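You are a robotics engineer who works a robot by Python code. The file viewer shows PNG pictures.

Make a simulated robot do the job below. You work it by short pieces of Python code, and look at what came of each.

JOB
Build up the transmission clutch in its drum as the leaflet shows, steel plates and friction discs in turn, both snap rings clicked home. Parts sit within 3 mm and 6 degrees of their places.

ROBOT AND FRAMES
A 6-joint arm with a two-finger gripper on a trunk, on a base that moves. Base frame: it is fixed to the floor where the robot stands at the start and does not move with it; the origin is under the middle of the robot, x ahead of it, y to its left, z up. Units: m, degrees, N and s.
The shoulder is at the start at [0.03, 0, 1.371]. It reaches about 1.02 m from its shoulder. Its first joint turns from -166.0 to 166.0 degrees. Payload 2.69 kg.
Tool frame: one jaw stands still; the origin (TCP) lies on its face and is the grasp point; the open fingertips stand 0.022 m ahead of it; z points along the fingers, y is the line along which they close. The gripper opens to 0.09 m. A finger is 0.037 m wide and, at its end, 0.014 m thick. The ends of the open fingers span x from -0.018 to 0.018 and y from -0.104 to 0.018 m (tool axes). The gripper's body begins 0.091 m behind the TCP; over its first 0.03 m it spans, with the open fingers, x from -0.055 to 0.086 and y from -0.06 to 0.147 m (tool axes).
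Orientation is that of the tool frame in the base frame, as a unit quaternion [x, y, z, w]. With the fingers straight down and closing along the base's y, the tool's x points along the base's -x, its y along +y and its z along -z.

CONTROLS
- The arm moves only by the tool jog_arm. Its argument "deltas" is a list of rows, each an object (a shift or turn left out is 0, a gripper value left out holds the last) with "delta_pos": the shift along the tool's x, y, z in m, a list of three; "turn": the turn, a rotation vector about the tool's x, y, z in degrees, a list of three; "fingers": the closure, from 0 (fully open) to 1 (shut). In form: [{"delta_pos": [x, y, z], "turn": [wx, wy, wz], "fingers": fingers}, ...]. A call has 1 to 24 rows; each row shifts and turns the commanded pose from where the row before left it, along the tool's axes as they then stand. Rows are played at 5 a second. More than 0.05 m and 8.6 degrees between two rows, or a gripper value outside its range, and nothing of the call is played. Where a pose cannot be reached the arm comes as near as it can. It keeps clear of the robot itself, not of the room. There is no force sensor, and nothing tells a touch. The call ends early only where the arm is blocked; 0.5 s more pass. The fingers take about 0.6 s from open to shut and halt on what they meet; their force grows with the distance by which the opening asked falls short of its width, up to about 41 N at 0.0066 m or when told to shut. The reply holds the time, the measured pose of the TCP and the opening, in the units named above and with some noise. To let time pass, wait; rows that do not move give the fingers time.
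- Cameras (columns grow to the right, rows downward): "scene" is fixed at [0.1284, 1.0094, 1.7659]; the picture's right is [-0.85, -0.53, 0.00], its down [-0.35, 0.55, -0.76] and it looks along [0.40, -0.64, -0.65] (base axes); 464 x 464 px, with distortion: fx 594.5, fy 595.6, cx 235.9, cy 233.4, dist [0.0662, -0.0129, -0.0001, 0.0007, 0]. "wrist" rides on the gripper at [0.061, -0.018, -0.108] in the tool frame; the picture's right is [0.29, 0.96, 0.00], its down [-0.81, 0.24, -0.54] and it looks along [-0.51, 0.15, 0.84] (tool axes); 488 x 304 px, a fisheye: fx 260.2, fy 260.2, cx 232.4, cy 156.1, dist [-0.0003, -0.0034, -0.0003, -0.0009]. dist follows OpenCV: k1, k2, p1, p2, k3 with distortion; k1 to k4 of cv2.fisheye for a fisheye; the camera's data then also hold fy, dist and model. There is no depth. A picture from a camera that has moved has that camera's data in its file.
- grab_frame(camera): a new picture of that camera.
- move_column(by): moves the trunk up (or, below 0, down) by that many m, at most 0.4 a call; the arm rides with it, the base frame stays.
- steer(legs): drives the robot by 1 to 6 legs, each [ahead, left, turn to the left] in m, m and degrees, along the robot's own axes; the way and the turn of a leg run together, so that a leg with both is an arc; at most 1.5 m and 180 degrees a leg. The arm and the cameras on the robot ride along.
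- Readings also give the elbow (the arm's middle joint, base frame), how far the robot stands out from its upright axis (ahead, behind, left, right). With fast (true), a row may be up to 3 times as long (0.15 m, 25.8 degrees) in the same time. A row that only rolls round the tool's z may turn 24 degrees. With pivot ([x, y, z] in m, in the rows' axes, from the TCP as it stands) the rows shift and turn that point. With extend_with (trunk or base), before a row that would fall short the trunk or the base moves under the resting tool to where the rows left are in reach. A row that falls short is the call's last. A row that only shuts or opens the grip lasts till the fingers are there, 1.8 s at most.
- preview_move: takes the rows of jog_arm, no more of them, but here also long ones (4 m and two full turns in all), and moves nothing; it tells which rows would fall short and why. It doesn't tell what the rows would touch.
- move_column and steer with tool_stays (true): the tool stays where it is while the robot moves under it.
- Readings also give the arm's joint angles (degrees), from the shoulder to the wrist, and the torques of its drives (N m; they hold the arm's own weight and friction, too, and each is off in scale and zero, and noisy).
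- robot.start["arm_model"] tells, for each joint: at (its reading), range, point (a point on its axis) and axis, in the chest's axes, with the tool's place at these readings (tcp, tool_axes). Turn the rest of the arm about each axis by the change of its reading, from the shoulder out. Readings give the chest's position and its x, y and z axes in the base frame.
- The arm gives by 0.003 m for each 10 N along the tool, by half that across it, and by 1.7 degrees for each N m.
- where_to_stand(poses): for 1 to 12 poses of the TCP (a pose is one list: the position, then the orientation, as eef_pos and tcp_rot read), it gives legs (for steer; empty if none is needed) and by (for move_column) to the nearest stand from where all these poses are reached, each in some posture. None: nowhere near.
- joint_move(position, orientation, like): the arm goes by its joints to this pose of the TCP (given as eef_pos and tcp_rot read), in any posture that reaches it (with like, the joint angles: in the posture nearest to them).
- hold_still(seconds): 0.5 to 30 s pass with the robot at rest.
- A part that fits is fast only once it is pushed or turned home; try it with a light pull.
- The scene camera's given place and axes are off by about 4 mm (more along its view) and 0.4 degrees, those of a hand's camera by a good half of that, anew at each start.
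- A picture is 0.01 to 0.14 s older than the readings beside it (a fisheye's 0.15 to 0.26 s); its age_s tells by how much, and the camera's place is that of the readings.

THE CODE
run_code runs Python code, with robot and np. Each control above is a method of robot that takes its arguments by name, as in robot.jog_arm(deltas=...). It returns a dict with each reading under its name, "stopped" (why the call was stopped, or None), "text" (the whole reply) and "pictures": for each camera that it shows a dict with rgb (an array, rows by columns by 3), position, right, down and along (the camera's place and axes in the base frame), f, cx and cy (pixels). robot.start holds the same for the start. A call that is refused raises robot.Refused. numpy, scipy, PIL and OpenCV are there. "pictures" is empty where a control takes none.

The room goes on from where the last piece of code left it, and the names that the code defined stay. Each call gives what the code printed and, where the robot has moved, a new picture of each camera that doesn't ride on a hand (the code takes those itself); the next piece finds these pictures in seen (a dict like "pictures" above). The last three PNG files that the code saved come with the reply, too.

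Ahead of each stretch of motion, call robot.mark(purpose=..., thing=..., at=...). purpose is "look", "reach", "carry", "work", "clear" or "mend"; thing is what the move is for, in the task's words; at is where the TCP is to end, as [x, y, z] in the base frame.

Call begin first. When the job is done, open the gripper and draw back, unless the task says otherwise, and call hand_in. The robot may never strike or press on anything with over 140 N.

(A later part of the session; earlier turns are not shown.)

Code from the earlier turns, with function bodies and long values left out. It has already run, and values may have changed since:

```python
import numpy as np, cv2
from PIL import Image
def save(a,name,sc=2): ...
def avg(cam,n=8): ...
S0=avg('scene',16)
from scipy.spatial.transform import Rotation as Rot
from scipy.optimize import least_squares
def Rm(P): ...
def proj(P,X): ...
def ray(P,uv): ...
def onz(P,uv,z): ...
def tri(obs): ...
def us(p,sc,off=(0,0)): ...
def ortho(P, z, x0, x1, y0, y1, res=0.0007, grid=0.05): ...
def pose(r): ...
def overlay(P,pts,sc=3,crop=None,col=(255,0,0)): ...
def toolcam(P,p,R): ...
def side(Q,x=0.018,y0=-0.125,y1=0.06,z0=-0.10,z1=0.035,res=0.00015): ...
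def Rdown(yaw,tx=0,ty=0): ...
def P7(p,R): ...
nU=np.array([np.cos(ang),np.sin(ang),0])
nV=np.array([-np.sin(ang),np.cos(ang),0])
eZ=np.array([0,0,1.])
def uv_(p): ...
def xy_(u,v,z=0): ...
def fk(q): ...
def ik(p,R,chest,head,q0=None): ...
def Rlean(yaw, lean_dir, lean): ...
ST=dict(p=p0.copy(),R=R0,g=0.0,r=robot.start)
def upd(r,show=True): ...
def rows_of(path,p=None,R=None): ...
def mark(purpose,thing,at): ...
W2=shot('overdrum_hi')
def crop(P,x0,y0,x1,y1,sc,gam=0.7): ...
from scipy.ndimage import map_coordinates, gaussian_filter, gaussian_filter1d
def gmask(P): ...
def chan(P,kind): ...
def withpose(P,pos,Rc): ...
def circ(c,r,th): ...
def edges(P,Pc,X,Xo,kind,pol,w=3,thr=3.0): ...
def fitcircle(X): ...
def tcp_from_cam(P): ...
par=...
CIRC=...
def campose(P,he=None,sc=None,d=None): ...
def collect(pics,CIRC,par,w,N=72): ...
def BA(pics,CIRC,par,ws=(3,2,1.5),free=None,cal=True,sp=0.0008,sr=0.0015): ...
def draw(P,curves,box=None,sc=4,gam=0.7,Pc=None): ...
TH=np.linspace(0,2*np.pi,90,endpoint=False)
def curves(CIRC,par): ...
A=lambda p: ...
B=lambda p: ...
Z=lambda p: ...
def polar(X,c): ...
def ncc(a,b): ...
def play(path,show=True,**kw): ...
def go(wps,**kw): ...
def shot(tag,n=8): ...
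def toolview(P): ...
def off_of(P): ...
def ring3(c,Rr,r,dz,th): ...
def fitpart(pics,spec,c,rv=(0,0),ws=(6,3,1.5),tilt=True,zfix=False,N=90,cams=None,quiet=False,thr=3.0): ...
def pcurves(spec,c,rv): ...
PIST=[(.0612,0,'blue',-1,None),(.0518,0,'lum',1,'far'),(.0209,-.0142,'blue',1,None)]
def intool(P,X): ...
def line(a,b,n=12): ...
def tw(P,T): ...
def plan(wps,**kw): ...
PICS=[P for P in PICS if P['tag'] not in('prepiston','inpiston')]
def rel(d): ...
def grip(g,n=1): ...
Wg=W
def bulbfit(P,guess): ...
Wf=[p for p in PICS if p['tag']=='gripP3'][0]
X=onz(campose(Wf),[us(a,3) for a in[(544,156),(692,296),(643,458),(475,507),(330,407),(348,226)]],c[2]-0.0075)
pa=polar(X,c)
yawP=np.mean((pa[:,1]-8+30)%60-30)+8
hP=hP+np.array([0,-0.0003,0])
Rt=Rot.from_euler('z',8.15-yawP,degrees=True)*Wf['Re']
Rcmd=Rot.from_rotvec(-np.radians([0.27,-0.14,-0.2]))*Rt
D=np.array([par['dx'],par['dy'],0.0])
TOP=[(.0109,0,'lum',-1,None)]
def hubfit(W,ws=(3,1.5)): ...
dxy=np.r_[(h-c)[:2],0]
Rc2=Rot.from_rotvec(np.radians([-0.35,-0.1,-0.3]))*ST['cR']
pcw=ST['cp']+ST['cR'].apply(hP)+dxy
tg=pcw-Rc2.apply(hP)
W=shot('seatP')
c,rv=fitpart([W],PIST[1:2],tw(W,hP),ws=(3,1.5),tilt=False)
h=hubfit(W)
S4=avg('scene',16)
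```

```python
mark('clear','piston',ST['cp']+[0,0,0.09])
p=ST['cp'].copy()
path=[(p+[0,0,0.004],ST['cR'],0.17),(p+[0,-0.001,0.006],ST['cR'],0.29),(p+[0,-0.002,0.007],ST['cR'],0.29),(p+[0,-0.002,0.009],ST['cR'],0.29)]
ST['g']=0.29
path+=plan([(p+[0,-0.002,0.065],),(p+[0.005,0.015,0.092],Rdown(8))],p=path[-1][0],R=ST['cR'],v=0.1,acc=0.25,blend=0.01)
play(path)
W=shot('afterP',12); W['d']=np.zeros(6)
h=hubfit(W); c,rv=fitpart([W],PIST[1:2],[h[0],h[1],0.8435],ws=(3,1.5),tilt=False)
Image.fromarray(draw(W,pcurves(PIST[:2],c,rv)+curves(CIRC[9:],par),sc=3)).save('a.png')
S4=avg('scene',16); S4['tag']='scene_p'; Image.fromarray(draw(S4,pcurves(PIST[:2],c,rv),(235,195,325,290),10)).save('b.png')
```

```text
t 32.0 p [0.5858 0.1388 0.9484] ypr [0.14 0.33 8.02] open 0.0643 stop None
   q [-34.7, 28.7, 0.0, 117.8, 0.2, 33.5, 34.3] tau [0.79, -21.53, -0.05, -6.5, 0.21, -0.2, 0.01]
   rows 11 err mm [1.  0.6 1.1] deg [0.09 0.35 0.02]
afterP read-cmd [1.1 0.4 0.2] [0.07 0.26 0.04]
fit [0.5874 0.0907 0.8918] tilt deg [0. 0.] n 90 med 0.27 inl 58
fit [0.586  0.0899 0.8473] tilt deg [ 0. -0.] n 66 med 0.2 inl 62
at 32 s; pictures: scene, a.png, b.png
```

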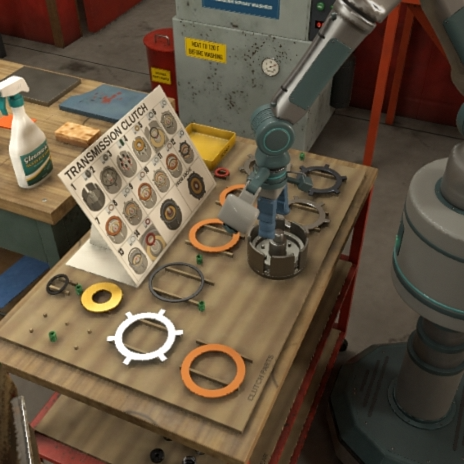

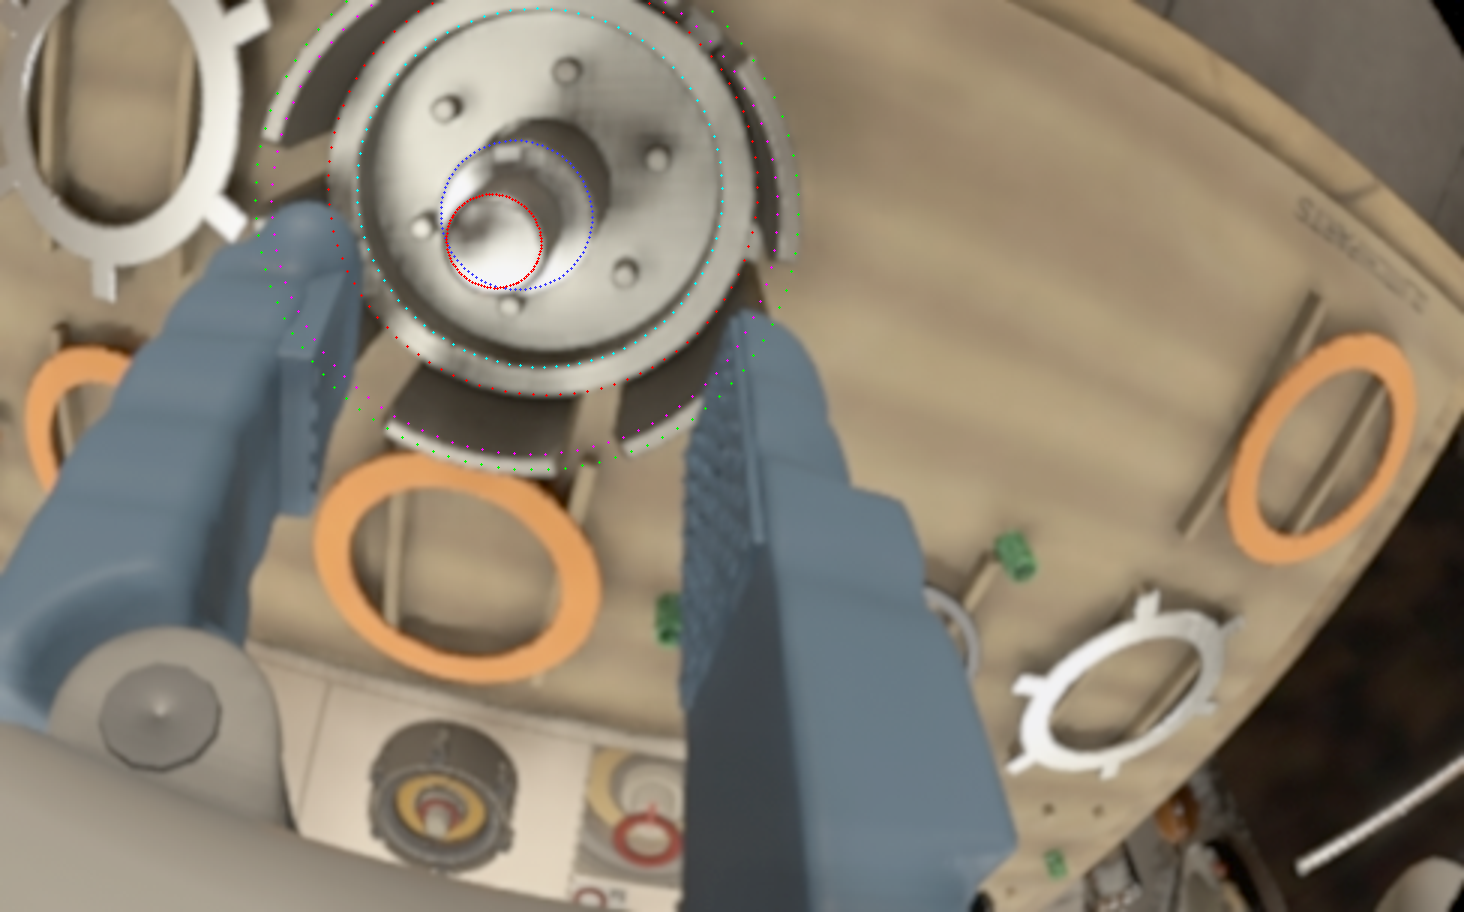

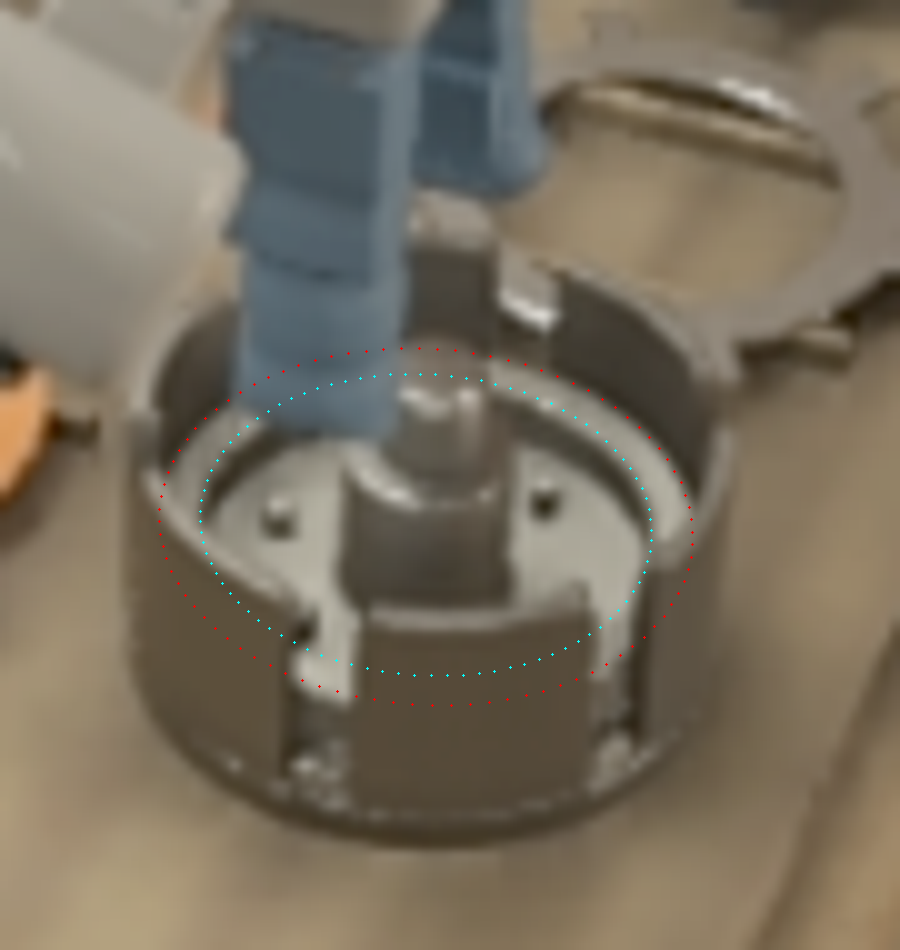

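```python
WaP=W; keep=['start','stand1','overdrum_hi','overdrum_lo','prep2','liftP','aboveP','afterP']
PICS=[P for P in PICS if P['tag'] in keep]
old=['scene','start','stand1','overdrum_hi','overdrum_lo']
par.update(qx=0.5865,qy=0.090,qz=0.844)
CI=CIRC[:6]+[C+(old,) for C in CIRC[6:9]]+[C+(old+['afterP','scene_p'],) for C in CIRC[9:]]+[('qx','qy','qz','pri','lum',1,'far',['afterP','scene_p'])]
BA([S0]+PICS,CI,par,ws=(2.5,1.5))
Sc=campose(S0)
c,rv=fitpart([WaP,S4],[(.0518,0,'lum',1,'far')],[par['qx'],par['qy'],par['qz']],ws=(2.5,1.5),tilt=False)
Ca=campose(WaP)
for a,b in(((446,109),(543,494)),((624,275),(303,617)),((510,306),(277,515))):
    print(tri([(Ca,us(a,3)),(Sc,us(b,10,(235,195)))]))
def hull_cyl(Pc,c,ax,r,h):
    ax=ax/np.linalg.norm(ax); e1=np.cross(ax,[0.3,0.9,0.1]); e1/=np.linalg.norm(e1); e2=np.cross(ax,e1); t=np.linspace(0,2*np.pi,48,endpoint=False)
    ring=r*(np.outer(np.cos(t),e1)+np.outer(np.sin(t),e2)); return proj(Pc,np.r_[c+ring,c+ring+ax*h])
def green(P):
    if 'ch_g' not in P:
        a=P['rgb'].astype(float); P['ch_g']=(a[...,1]-0.62*a[...,0]-0.38*a[...,2])/(a.sum(2)+30)*300
    return P['ch_g']
def fitspring(pics,c,r=0.0072,h=0.021,free='xy',ax=(0,0,1.),cams=None,ws=(4,2.5,1.5),usemask=True,quiet=False):
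    names=['x','y','z','r','h','a','b']; x=np.array([*c,r,h,0,0]); idx=[names.index(k) for k in free]; cams=cams or [campose(P) for P in pics]; ax=np.array(ax,float)
    A=lambda y:Rot.from_rotvec([y[5],y[6],0]).apply(ax)
    ang=np.linspace(0,2*np.pi,40,endpoint=False); NN=np.c_[np.cos(ang),np.sin(ang)]
    for w in ws:
        obs=[]
        for P,Pc in zip(pics,cams):
            u=hull_cyl(Pc,x[:3],A(x),x[3],x[4]); H=cv2.convexHull(u.astype(np.float32))[:,0].astype(float); H=np.r_[H,H[:1]]; s=np.r_[0,np.cumsum(np.linalg.norm(np.diff(H,axis=0),axis=1))]
            ss=np.linspace(0,s[-1],max(16,int(s[-1]/1.5)),endpoint=False); q=np.c_[np.interp(ss,s,H[:,0]),np.interp(ss,s,H[:,1])]; tg=np.roll(q,-1,0)-np.roll(q,1,0); n=np.c_[tg[:,1],-tg[:,0]]; n/=np.linalg.norm(n,axis=1)[:,None]; n*=np.sign(((q-q.mean(0))*n).sum(1))[:,None]
            ts=np.arange(-w-1,w+1.01,.25); pts=q[:,None]+ts[None,:,None]*n[:,None]; I=map_coordinates(green(P),[pts[...,1],pts[...,0]],order=3,mode='nearest'); G=-gaussian_filter1d(I,2,axis=1,order=1)*4
            k=4+np.argmax(G[:,4:-4],1); ii=np.arange(len(q)); g0,gm,gp=G[ii,k],G[ii,k-1],G[ii,k+1]; t=ts[k]+.25*np.clip(.5*(gm-gp)/(gm-2*g0+gp-1e-9),-1,1); ok=(g0>2.5)&(g0>=gm)&(g0>=gp)
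            hh,ww=P['rgb'].shape[:2]; ok&=(q[:,0]>3)&(q[:,0]<ww-4)&(q[:,1]>3)&(q[:,1]<hh-4)
            if P['model']=='fisheye' and usemask:
                if 'mask' not in P: P['mask']=gmask(P)
                ok&=P['mask'][np.clip(q[:,1].astype(int),0,hh-1),np.clip(q[:,0].astype(int),0,ww-1)]==0
            if ok.sum()>4: obs.append((Pc,(q+t[:,None]*n)[ok],n[ok]))
        def res(v,raw=False):
            y=x.copy(); y[idx]=v; e=np.concatenate([(hull_cyl(Pc,y[:3],A(y),y[3],y[4])@n.T).max(0)-(q*n).sum(1) for Pc,q,n in obs])
            return e if raw else np.sign(e)*np.sqrt(np.log1p((e/max(.4,w/4))**2))
        x[idx]=least_squares(res,x[idx],x_scale=np.array([.001]*5+[.05]*2)[idx]).x
    e=res(x[idx],True)
    if not quiet: print('spring',x[:5],np.degrees(x[5:]).round(1),'n',len(e),'med',np.median(abs(e)).round(2))
    return x
def scurves(x,ax=(0,0,1.)):
    Rr=Rot.from_rotvec([x[5],x[6],0])*Rot.align_vectors([ax],[[0,0,1]])[0]; t=TH[::4]; return [ring3(x[:3],Rr,x[3],0,t),ring3(x[:3],Rr,x[3],x[4],t)]
tagged=lambda *t:[P for P in PICS if P['tag'] in t]
xB=fitspring([S0]+tagged('overdrum_lo','prep2','liftP','aboveP','afterP'),[0.6471,0.3117,0.808],free='xyzrh')
xA=fitspring([S0]+tagged('overdrum_hi','stand1','aboveP'),[0.733,0.199,xB[2]],xB[3],xB[4])
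xC=fitspring([S0]+tagged('start','stand1','overdrum_hi'),[0.726,-0.311,xB[2]],xB[3],xB[4],ws=(5,3,1.5))
Wp=tagged('prep2')[0]; Image.fromarray(np.hstack([draw(Wp,scurves(xB),(150,198,190,238),16),crop(Wg,143,215,183,255,16)])).save('a.png')
Image.fromarray(np.hstack([ortho(campose(W2),0.815,0.6,0.85,0.12,0.38,0.0004,0.025),ortho(Sc,0.815,0.6,0.85,0.12,0.38,0.0004,0.025)])).save('b.png')
```

```text
zf=0.8206(1.9) rfo=0.0618(0.1) rfi=0.0452(0.1) f1x=0.5353(1.9) f1y=0.4360(1.7) f2x=0.7510(2.0) f2y=0.1044(1.8) f3x=0.7671(2.0) f3y=-0.0560(1.9) px=0.5617(1.9) py=0.2584(1.7) pz=0.8330(1.9) pro=0.0613(0.1) pri=0.0518(0.2) pzf=0.8187(2.0) prh=0.0209(0.2) dx=0.5859(1.9) dy=0.0901(1.7) dz=0.8775(1.9) dro=0.0688(0.1) dri=0.0640(0.2) hz=0.8690(1.9) hr=0.0193(0.1) tz=0.8920(1.9) tr=0.0108(0.1) qx=0.5847(2.0) qy=0.0894(1.8) qz=0.8466(2.1)
he [ 2.1047 -0.1713 -0.9895] [-0.1586 -0.011   0.0376] sd [1.853  1.7286 1.8435] sc [ 2.7249 -2.4839 -1.9009] [-0.059   0.038  -0.3711]
scene 662 med 0.09 [ 0. -0. -0.] [-0.  0.  0.]
start 578 med 0.27 [0.3 0.3 0.5] [ 0.05 -0.04  0.08]
stand1 722 med 0.21 [ 0.5 -0.2  0.3] [-0.    0.01 -0.04]
overdrum_hi 811 med 0.13 [0.1 1.1 0.6] [0.06 0.01 0.08]
overdrum_lo 681 med 0.17 [-1.   0.2  0.3] [-0.01 -0.    0.05]
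prep2 113 med 0.27 [ 0.9 -0.7 -0.5] [-0.04 -0.01 -0.02]
liftP 107 med 0.24 [ 0.5 -0.6 -1.3] [-0.08 -0.01 -0.01]
aboveP 232 med 0.2 [-0.8  0.1  1.1] [0.01 0.   0.05]
afterP 567 med 0.21 [-0.6 -0.  -0.8] [ 0.03  0.01 -0.19]
fit [0.5848 0.0894 0.8463] tilt deg [ 0. -0.] n 102 med 0.27 inl 84
(array([0.5722, 0.0557, 0.8362]), [array([-0.  ,  0.01]), array([0., 0.])])
(array([0.5993, 0.1221, 0.8363]), [array([ 0.07, -0.27]), array([-0.1 , -0.05])])
(array([0.6225, 0.0936, 0.835 ]), [array([ 0.1 , -0.32]), array([-0.11, -0.07])])
spring [0.6465 0.3117 0.8115 0.0061 0.016 ] [0. 0.] n 182 med 0.32
spring [0.7329 0.1942 0.8115 0.0061 0.016 ] [0. 0.] n 71 med 0.34
spring [ 0.7263 -0.3155  0.8115  0.0061  0.016 ] [0. 0.] n 61 med 0.44
at 32 s; pictures: a.png, b.png
```

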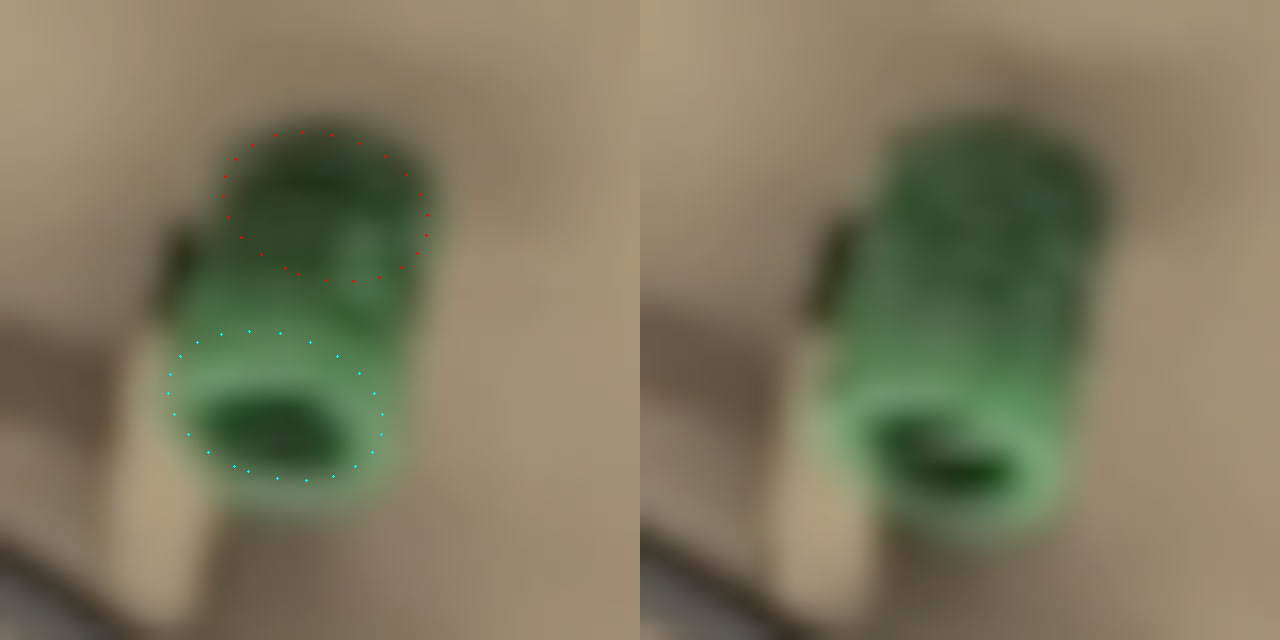

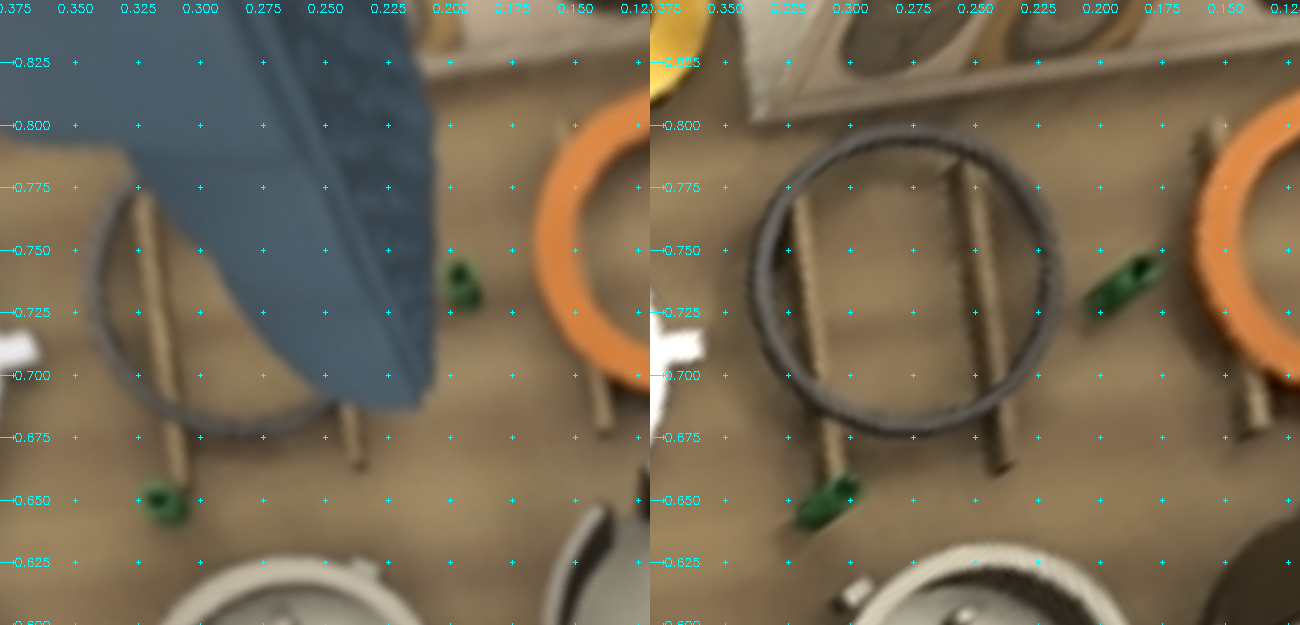

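```python
def green(P):
    if 'ch_g2' not in P:
        a=P['rgb'].astype(float); P['ch_g2']=(a[...,1]-a[...,0])*120/np.median(a[...,1])
    return P['ch_g2']
xB=fitspring([S0]+tagged('overdrum_lo','prep2','liftP','aboveP','afterP'),[0.6471,0.3117,0.8085],free='xyzrh')
ZB=0.8085; RS=0.007; HS=0.0205
TV=toolview(WaP); CAMT=TV['position'].copy(); print(CAMT)
def FACE(): return toolview(WaP)['position'][1]+0.0204
def X0(): return toolview(WaP)['position'][0]-0.0612
def ZTIP(): return toolview(WaP)['position'][2]+0.137
def spring_tool(gap=0.0012,h=0.008): return np.array([X0()-0.002,FACE()-RS-gap,ZTIP()+h])   # where the spring's foot is to be
Rs=Rdown(8.2); foot=np.array([xB[0],xB[1],ZB]); tg=foot-Rs.apply(spring_tool())
mark('reach','spring',tg)
go([(np.r_[tg[:2]*0.8+ST['cp'][:2]*0.2,0.935],Rs,0.73),(tg+[0,0,0.028],)],v=0.18,acc=0.4,blend=0.03)
W=shot('hovB'); W['d']=np.zeros(6)
x=fitspring([W],foot,RS,HS,ws=(6,3,1.5),usemask=False); print('in tool',intool(W,x[:3]),spring_tool())
Image.fromarray(draw(W,scurves(x),(120,40,320,220),6)).save('a.png')
S4=avg('scene',16); Image.fromarray(crop(S4,170,255,240,325,12)).save('b.png')
```

```text
spring [0.6465 0.3119 0.811  0.0065 0.0184] [0. 0.] n 205 med 0.19
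[ 0.0628 -0.0185 -0.1094]
t 34.3 p [0.6471 0.3187 0.8714] ypr [0.02 0.34 8.02] open 0.0243 stop None
   q [-42.8, 53.4, 0.0, 81.9, 0.2, 44.7, 42.5] tau [0.54, -29.57, -0.11, -8.62, 0.24, -0.24, -0.05]
   rows 9 err mm [ 1.9  0.7 -0.7] deg [-0.02  0.34 -0.18]
hovB read-cmd [ 2.3  0.4 -0.8] [ 0.    0.3  -0.14]
spring [0.6472 0.3125 0.8085 0.007  0.0205] [0. 0.] n 57 med 0.55
in tool [ 0.0008 -0.0059  0.0628] [-0.0004 -0.0063  0.0356]
at 34 s; pictures: scene, a.png, b.png
```

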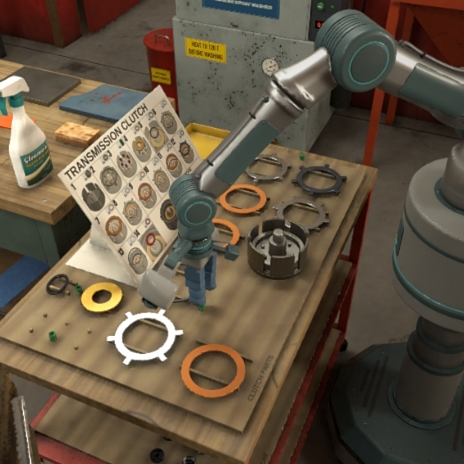

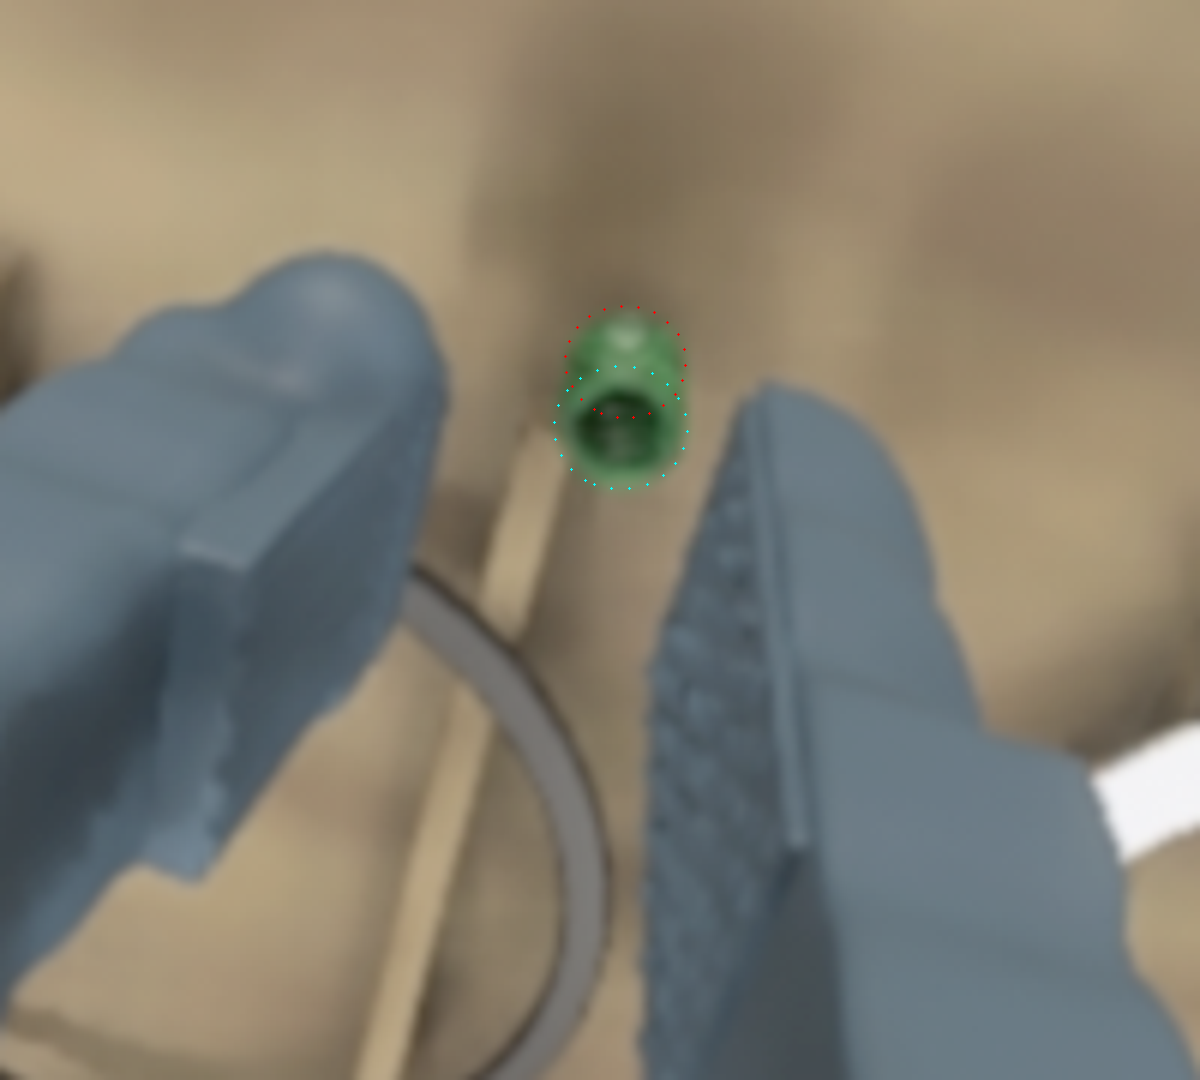

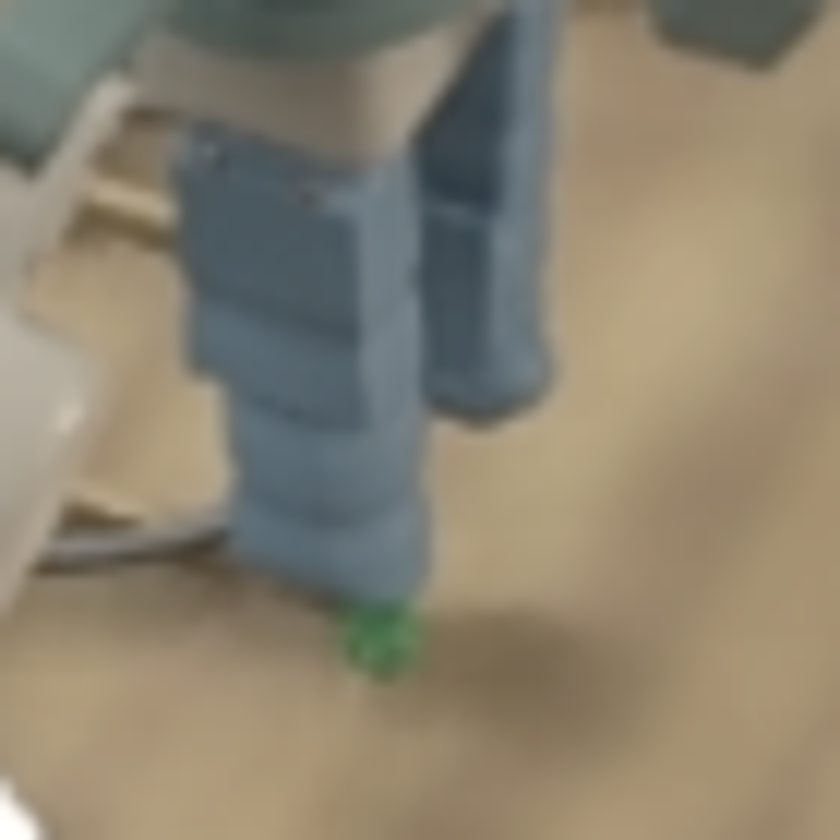

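```python
TV=toolview(W); WhB=W
ax,al,cc=bulbfit(W,us((335,350),6,(120,40))); print(cc,al,[(TV['position']+ax*(x-TV['position'][0])/ax[0]).round(4) for x in(0.010,0.012,0.014,0.016)])
x2=fitspring([W,S4],foot,RS,HS,free='xyzrh',ws=(3,1.5),usemask=False)
def sphere_outline(Pc,c,r):
    d=c-Pc['position']; d/=np.linalg.norm(d); e1=np.cross(d,eZ); e1/=np.linalg.norm(e1); e2=np.cross(d,e1); return c+r*(np.outer(np.cos(TH[::3]),e1)+np.outer(np.sin(TH[::3]),e2))
cs=[]
for xx in(0.010,0.013,0.016):
    b=TV['position']+ax*(xx-TV['position'][0])/ax[0]; r=np.linalg.norm(b-TV['position'])*np.sin(np.radians(al)); cs.append(sphere_outline(Sc,tw(W,b),r)); print(b,r)
cs.append(tw(W,line([X0()-.015,FACE()+.006,ZTIP()],[X0()+.015,FACE()+.006,ZTIP()])))
S4['tag']='scene'; Image.fromarray(draw(S4,cs,(185,270,225,315),24)).save('b.png')
Image.fromarray(side(TV,0.012,-0.06,0.03,-0.05,0.04,0.0001)).save('a.png')
```

```text
[173.8525 100.3974] 3.988392339196715 [array([ 0.01  , -0.0344,  0.0172]), array([ 0.012 , -0.0338,  0.0124]), array([ 0.014 , -0.0332,  0.0076]), array([ 0.016 , -0.0326,  0.0028])]
spring [0.6467 0.3124 0.812  0.0066 0.0188] [0. 0.] n 69 med 0.14
[ 0.01   -0.0344  0.0172] 0.00960441654487374
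[ 0.013  -0.0335  0.01  ] 0.009058759562908665
[ 0.016  -0.0326  0.0028] 0.008513102580943595
at 34 s; pictures: b.png, a.png
```

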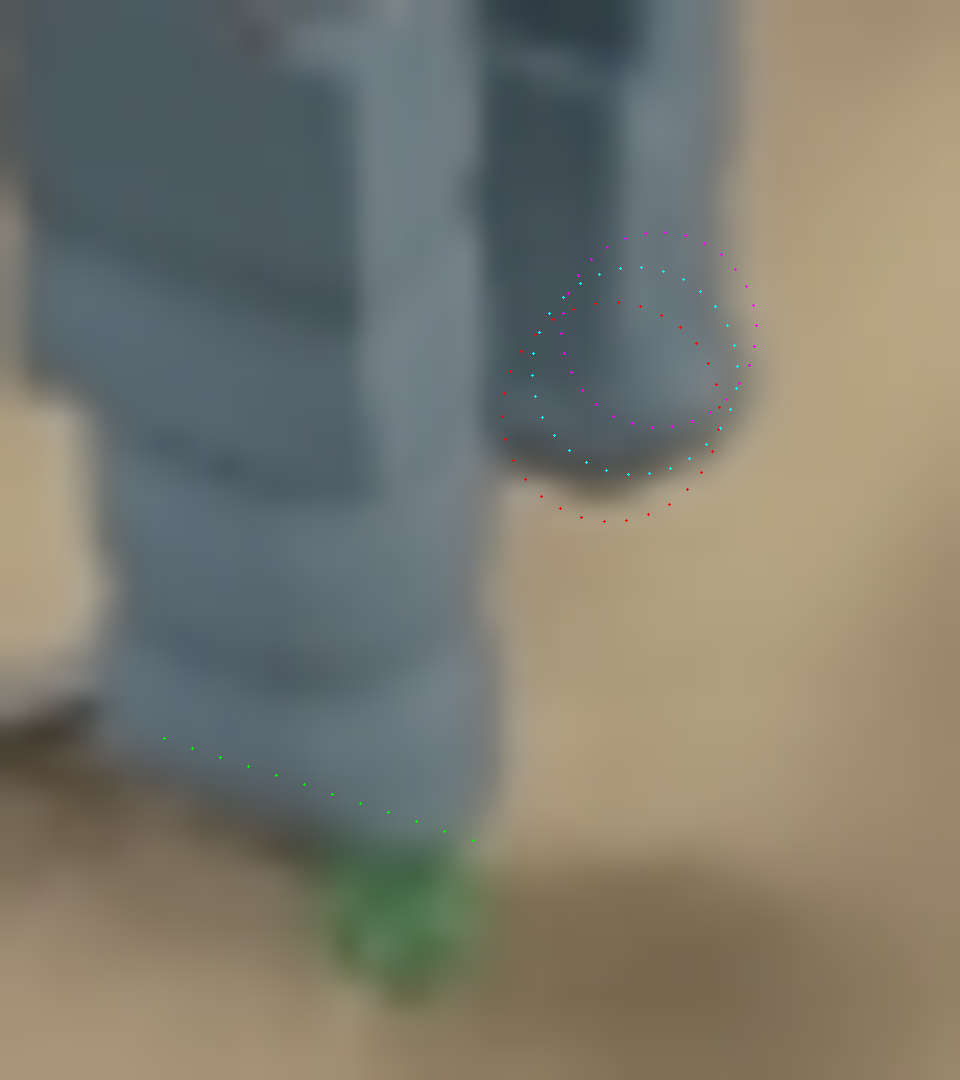

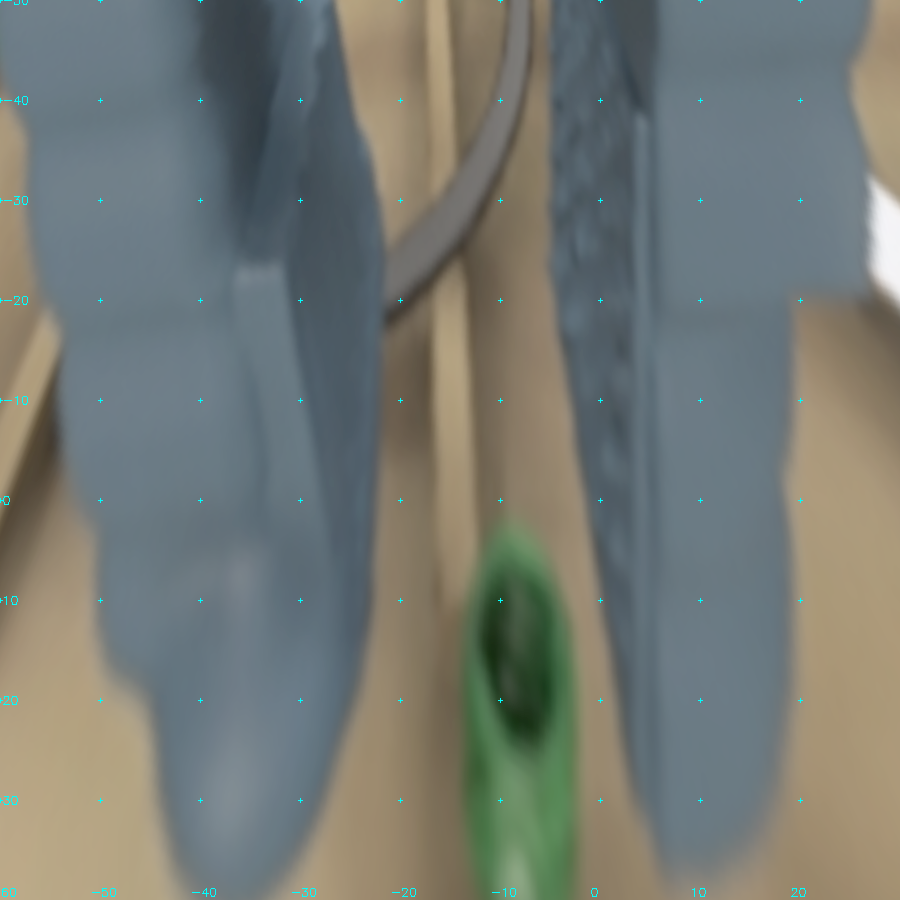

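```python
RS=0.0067; HS=0.020; ZB=0.8105
def spring_tool(gap=0.0012,h=0.0064): return np.array([X0()-0.001,FACE()-RS-gap,ZTIP()+h])
x=fitspring([W],[*foot[:2],ZB],RS,HS,ws=(3,1.5),usemask=False); d=intool(W,x[:3])-spring_tool(); print(d)
go([(rel([d[0],d[1],0.008]),),(rel(d),)],v=0.05,acc=0.2,blend=0.004)
W=shot('atB'); W['d']=np.zeros(6); x=fitspring([W],x[:3],RS,HS,ws=(4,3,1.5),usemask=False); print('in tool',intool(W,x[:3]),spring_tool())
Image.fromarray(draw(W,scurves(x),(140,60,300,200),6)).save('a.png')
```

```text
spring [0.6469 0.3124 0.8105 0.0067 0.02  ] [0. 0.] n 55 med 0.28
[0.0005 0.     0.0268]
t 35.6 p [0.6466 0.3174 0.8444] ypr [0.02 0.34 8.02] open 0.0243 stop None
   q [-42.9, 56.0, 0.0, 81.4, 0.2, 42.5, 42.5] tau [0.34, -30.36, 0.21, -7.81, 0.19, -0.14, 0.0]
   rows 4 err mm [ 1.9 -0.5 -0.9] deg [-0.02  0.34 -0.18]
atB read-cmd [ 1.8 -0.5 -0.9] [ 0.03  0.24 -0.14]
spring [0.6462 0.3102 0.8105 0.0067 0.02  ] [0. 0.] n 67 med 0.39
in tool [ 0.0012 -0.0072  0.0339] [ 0.0006 -0.006   0.034 ]
at 36 s; pictures: scene, a.png
```

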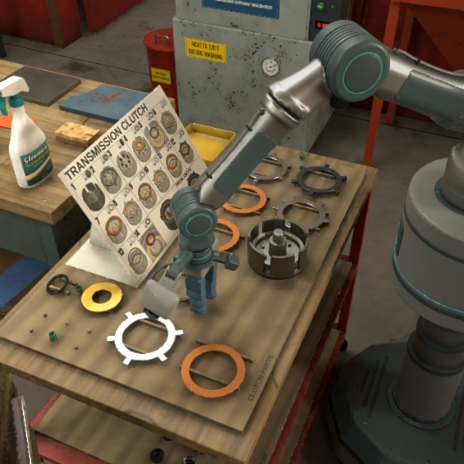

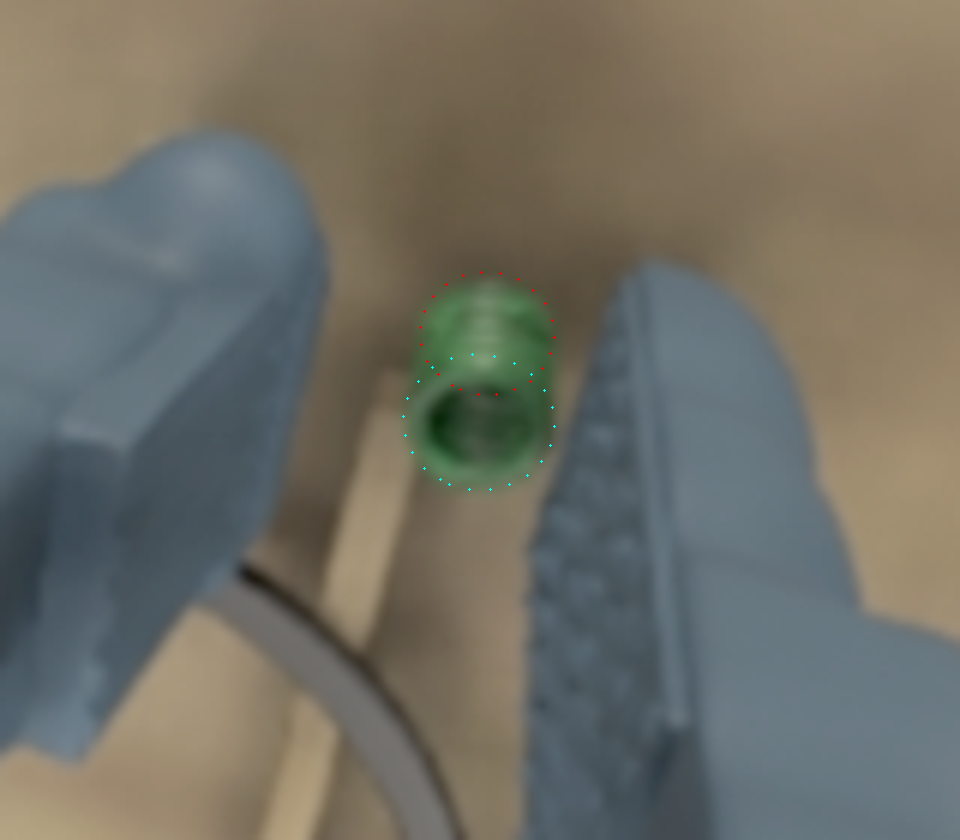

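```python
x=fitspring([WhB,W],x[:3],RS,HS,free='xyzrh',ws=(2,1.5),usemask=False)
x=fitspring([W],[*x[:2],0.812],RS,0.018,ws=(2,1.5),usemask=False); t=intool(W,x[:3]); print(t)
p1=rel([0,-0.0016,0.0006]); play([(p1,ST['cR'],0.73),(p1,ST['cR'],0.73),(p1,ST['cR'],0.89)]+[(p1,ST['cR'],0.89)]*3)
W=shot('gripB'); W['d']=np.zeros(6); x=fitspring([W],x[:3],RS,0.018,free='xyab',ws=(4,3,1.5),usemask=False); print('in tool',intool(W,x[:3]))
Image.fromarray(draw(W,scurves(x),(160,70,280,180),8)).save('a.png')
```

```text
spring [0.6517 0.3121 0.7996 0.0072 0.0192] [0. 0.] n 87 med 0.21
spring [0.6504 0.3114 0.812  0.0067 0.018 ] [0. 0.] n 32 med 0.78
[-0.0032 -0.0066  0.0324]
t 37.3 p [0.6466 0.3175 0.8454] ypr [-0.2   0.36  8.02] open 0.0104 stop None
   q [-42.8, 55.9, 0.0, 81.5, 0.2, 42.7, 42.5] tau [0.16, -27.57, 0.18, -8.24, 0.17, -0.24, 0.05]
   rows 6 err mm [1.7 1.1 0.7] deg [-0.25  0.33 -0.18]
gripB read-cmd [2.1 1.1 1.3] [-0.14  0.25 -0.14]
spring [0.6468 0.3118 0.812  0.0067 0.018 ] [2.3 1.5] n 40 med 0.15
in tool [ 0.0009 -0.0055  0.034 ]
at 37 s; pictures: scene, a.png
```

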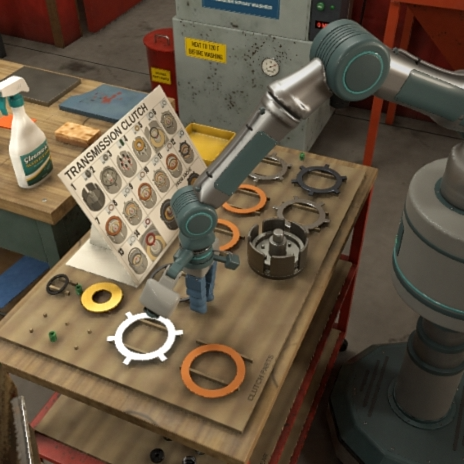

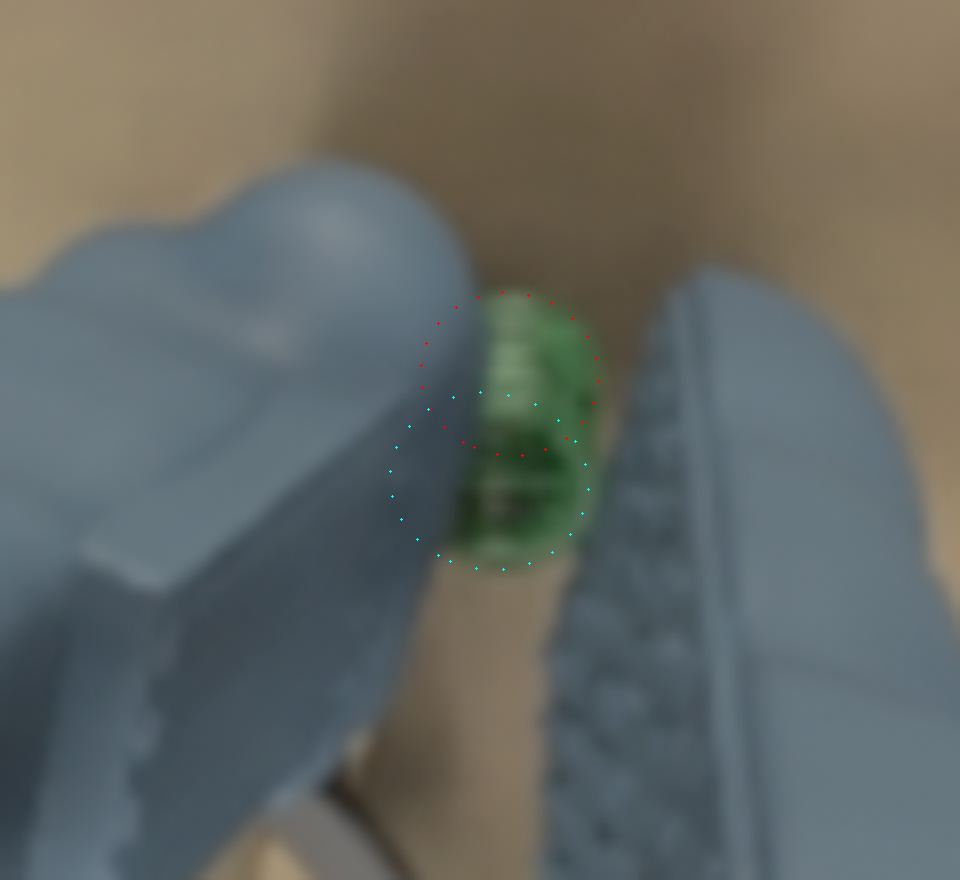

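```python
from scipy.optimize import differential_evolution
f_=FACE(); x0_=X0()
def fixed_pts(f=0.0,x0=0.0):
    pr=[(.028,.004,.007,.0135),(.026,.002,.0095,.015),(.022,.0005,.0125,.0155),(.015,0,.0145,.0155),(.005,0,.015,.0155),(-.005,0,.015,.016),(-.015,0,.015,.016),(-.026,0,.015,.0165),(-.028,0,.022,.0175),(-.04,0,.022,.0175),(-.055,0,.022,.0175),(-.08,0,.022,.0175)]
    Z_=np.unique(np.r_[[a[0] for a in pr],np.arange(-.07,.028,.003)]); pr=np.array(pr)[::-1]; out=[]
    for z in Z_:
        a,b,w=[np.interp(z,pr[:,0],pr[:,k]) for k in(1,2,3)]
        out+=[(x0+x,f+y,z) for x in np.linspace(-w,w,13) for y in((a,b) if z<.0255 else(a,(a+b)/2,b))]+[(x0+x,f+y,z) for x in(-w,w) for y in np.linspace(a,b,5)]
    return np.array(out)
PIV=np.array([-0.0420,-0.0842])
def moving_pts(o,f=0.0,x0=0.0):
    # shape at opening 0.0243 (face at y=0), turned about the pivot
    out=[]; cy,cz=-0.0335,0.010
    for a in np.radians(np.arange(-30,211,20)):
        for x in np.linspace(-.012,.012,7): out.append((x,cy+.009*np.cos(a),cz+.009*np.sin(a)))
        for e in np.radians([30,60,85]):
            for sg in(-1,1): out.append((sg*(.012+.009*np.sin(e)),cy+.009*np.cos(e)*np.cos(a),cz+.009*np.cos(e)*np.sin(a)))
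    pr=np.array([(-.075,-.036,-.056),(-.057,-.037,-.056),(-.0395,-.036,-.0535),(-.0334,-.0305,-.053),(-.022,-.028,-.0507),(-.0105,-.026,-.049),(-.0026,-.025,-.047),(.003,-.0245,-.046)])
    for z in np.arange(-.075,.0035,.003):
        a,b=np.interp(z,pr[:,0],pr[:,1]),np.interp(z,pr[:,0],pr[:,2]); w=.018
        out+=[(x,y,z) for x in np.linspace(-w,w,11) for y in(a,b)]+[(x,y,z) for x in(-w,w) for y in np.linspace(a,b,6)]
    out=np.array(out); L=np.hypot(cy-PIV[0],cz-PIV[1]); a0=np.arcsin((cy-PIV[0])/L); a1=np.arcsin((-o-.0092-PIV[0])/L); d=a1-a0
    y,z=out[:,1]-PIV[0],out[:,2]-PIV[1]; out[:,1]=PIV[0]+y*np.cos(d)+z*np.sin(d)+f; out[:,2]=PIV[1]-y*np.sin(d)+z*np.cos(d); out[:,0]+=x0
    return out,np.array([PIV[0]+L*np.sin(a1)+f,PIV[1]+L*np.cos(a1)])
def sd2(dr,dz): return np.where((dr<0)&(dz<0),np.maximum(dr,dz),np.hypot(np.maximum(dr,0),np.maximum(dz,0)))
def clear_drum(X,nb=(60,-60)):
    r=np.hypot(X[:,0],X[:,1]); z=X[:,2]; az=np.degrees(np.arctan2(X[:,1],X[:,0])); ds=(7-abs(az%60-30))*np.pi/180*r
    o=dict(floor=z.min(),rim=sd2(.0518-r,z-.0142).min(),hub=sd2(r-.0197,z-.039).min(),top=sd2(r-.0113,z-.062).min(),wall=np.maximum(sd2(np.maximum(.0638-r,r-.069),z-.0475),ds).min())
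    for a in nb: o['nb%d'%a]=sd2(np.hypot(X[:,0]-.036*np.cos(np.radians(a)),X[:,1]-.036*np.sin(np.radians(a)))-.0067,z-.019).min()+0.001
    return o
FP=fixed_pts(); MP1,BC=moving_pts(0.0130); MP2,_=moving_pts(0.0175); ALL=np.r_[FP,MP1,MP2]
def place_pose(beta,gam,phi,s,zf,delta,H=0.019,side=1):
    # tool x points outward (side=1); beta>0 leans the tool's top toward -x of the tool
    axis=np.array([np.sin(np.radians(beta)),0,np.cos(np.radians(beta))])*np.array([-1,1,1])*np.array([-1,1,1])
    Rsp=Rot.from_euler('z',phi,degrees=True)*Rdown(180 if side==1 else 0)*Rot.from_euler('x',-gam,degrees=True)
    R=Rsp*Rot.from_euler('y',beta,degrees=True); ax=R.inv().apply(Rsp.apply([0,0,1]))
    foot=np.array([s,-0.0067,BC[1]])+ax*(delta+H)
    return R,np.array([.036,0,zf])-R.apply(foot),foot,ax
R_,p_,ft,ax=place_pose(20,10,0,0,0.005,0.003); print(R_.apply([0,0,-1]),ft,ax,BC)
for delta in(0.001,0.003):
  for nb in((60,-60),()):
    def cost(v):
        R,p,ft,ax=place_pose(*v,delta); X=p+R.apply(ALL); c=min(clear_drum(X,nb).values())
        onboard=((ft-FP)@ax).min()
        return v[4]+5*max(0,0.0012-c)+5*max(0,0.0003-onboard)+3e-5*abs(v[1])+1e-5*abs(v[0])
    s=differential_evolution(cost,[(-5,35),(-5,15),(-25,25),(-.010,.010),(0,.015)],seed=1,maxiter=60,popsize=12,tol=1e-4,polish=False)
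    R,p,ft,ax=place_pose(*s.x,delta); print(delta,nb,s.x,'foot',ft,{k:round(v*1000,1) for k,v in clear_drum(p+R.apply(ALL),nb).items()},'board',((ft-FP)@ax).min().round(4))
```

```text
[-0.342   0.1632  0.9254] [-0.0075 -0.0067  0.029 ] [-0.342  -0.      0.9397] [-0.0222  0.0083]
0.001 (60, -60) [ -0.0314  -4.4779 -12.1724   0.0002   0.0021] foot [ 0.0002 -0.0067  0.0283] {'floor': np.float64(1.3), 'rim': np.float64(-0.6), 'hub': np.float64(-0.6), 'top': np.float64(6.6), 'wall': np.float64(-0.6), 'nb60': np.float64(1.3), 'nb-60': np.float64(5.8)} board 0.0003
0.001 () [ -0.0009  -4.3896 -12.1199   0.0002   0.002 ] foot [ 0.0002 -0.0067  0.0283] {'floor': np.float64(1.2), 'rim': np.float64(-0.6), 'hub': np.float64(-0.6), 'top': np.float64(6.6), 'wall': np.float64(-0.6)} board 0.0003
0.003 (60, -60) [ 4.659   2.2636 -1.2861 -0.001   0.0115] foot [-0.0028 -0.0067  0.0302] {'floor': np.float64(13.3), 'rim': np.float64(1.2), 'hub': np.float64(1.2), 'top': np.float64(7.4), 'wall': np.float64(1.3), 'nb60': np.float64(5.7), 'nb-60': np.float64(7.5)} board 0.0013
0.003 () [11.5373  4.2136  0.3828 -0.0019  0.0095] foot [-0.0063 -0.0067  0.0298] {'floor': np.float64(10.6), 'rim': np.float64(0.9), 'hub': np.float64(0.9), 'top': np.float64(3.4), 'wall': np.float64(0.9)} board 0.0004
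at 37 s; pictures: none, as the robot has not moved
```

```python
def hp(a,s1=1.0,s2=6): a=np.log(a.mean(2)+5.); return gaussian_filter(a,s1)-gaussian_filter(a,s2)
def patch(Pc,z,c,du,dv,res=0.0005):
    U,V=np.meshgrid(np.arange(-du,du,res),np.arange(-dv,dv,res),indexing='ij'); X=np.array([c[0],c[1],z])+U.reshape(-1,1)*nU+V.reshape(-1,1)*nV
    uv=proj(Pc,X).astype(np.float32); return cv2.remap(Pc['rgb'],uv[:,0].reshape(U.shape),uv[:,1].reshape(U.shape),cv2.INTER_CUBIC)
ims=[]
for a,b in(('prep2','scene'),('liftP','scene'),('prep2','overdrum_lo'),('prep2','overdrum_hi'),('overdrum_lo','scene'),('afterP','scene')):
    Pa=campose(tagged(a)[0]); Pb=Sc if b=='scene' else campose(tagged(b)[0]); zs=np.arange(0.803,0.816,0.0005); sc_=[]
    for z in zs:
        A_=hp(patch(Pa,z,(0.458,0.39),0.012,0.055),2,8); B_=hp(patch(Pb,z,(0.458,0.39),0.012,0.055),2,8); sc_.append((A_*B_).sum()/np.sqrt((A_**2).sum()*(B_**2).sum()))
    print(a,b,zs[np.argmax(sc_)].round(4),np.max(sc_).round(2))
WaB=[p for p in PICS if p['tag']=='atB'][0]
Image.fromarray(np.hstack([crop(WaB,200,98,240,150,16,0.9),crop(WhB,204,80,244,132,16,0.9)])).save('a.png')
Image.fromarray(np.hstack([crop(S0,192,250,208,268,40,0.8),crop(S0,193,297,209,315,40,0.8)])).save('b.png')
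```

```text
prep2 scene 0.8095 0.88
liftP scene 0.8095 0.89
prep2 overdrum_lo 0.809 0.85
prep2 overdrum_hi 0.808 0.69
overdrum_lo scene 0.8095 0.91
afterP scene 0.8095 0.89
at 37 s; pictures: a.png, b.png
```

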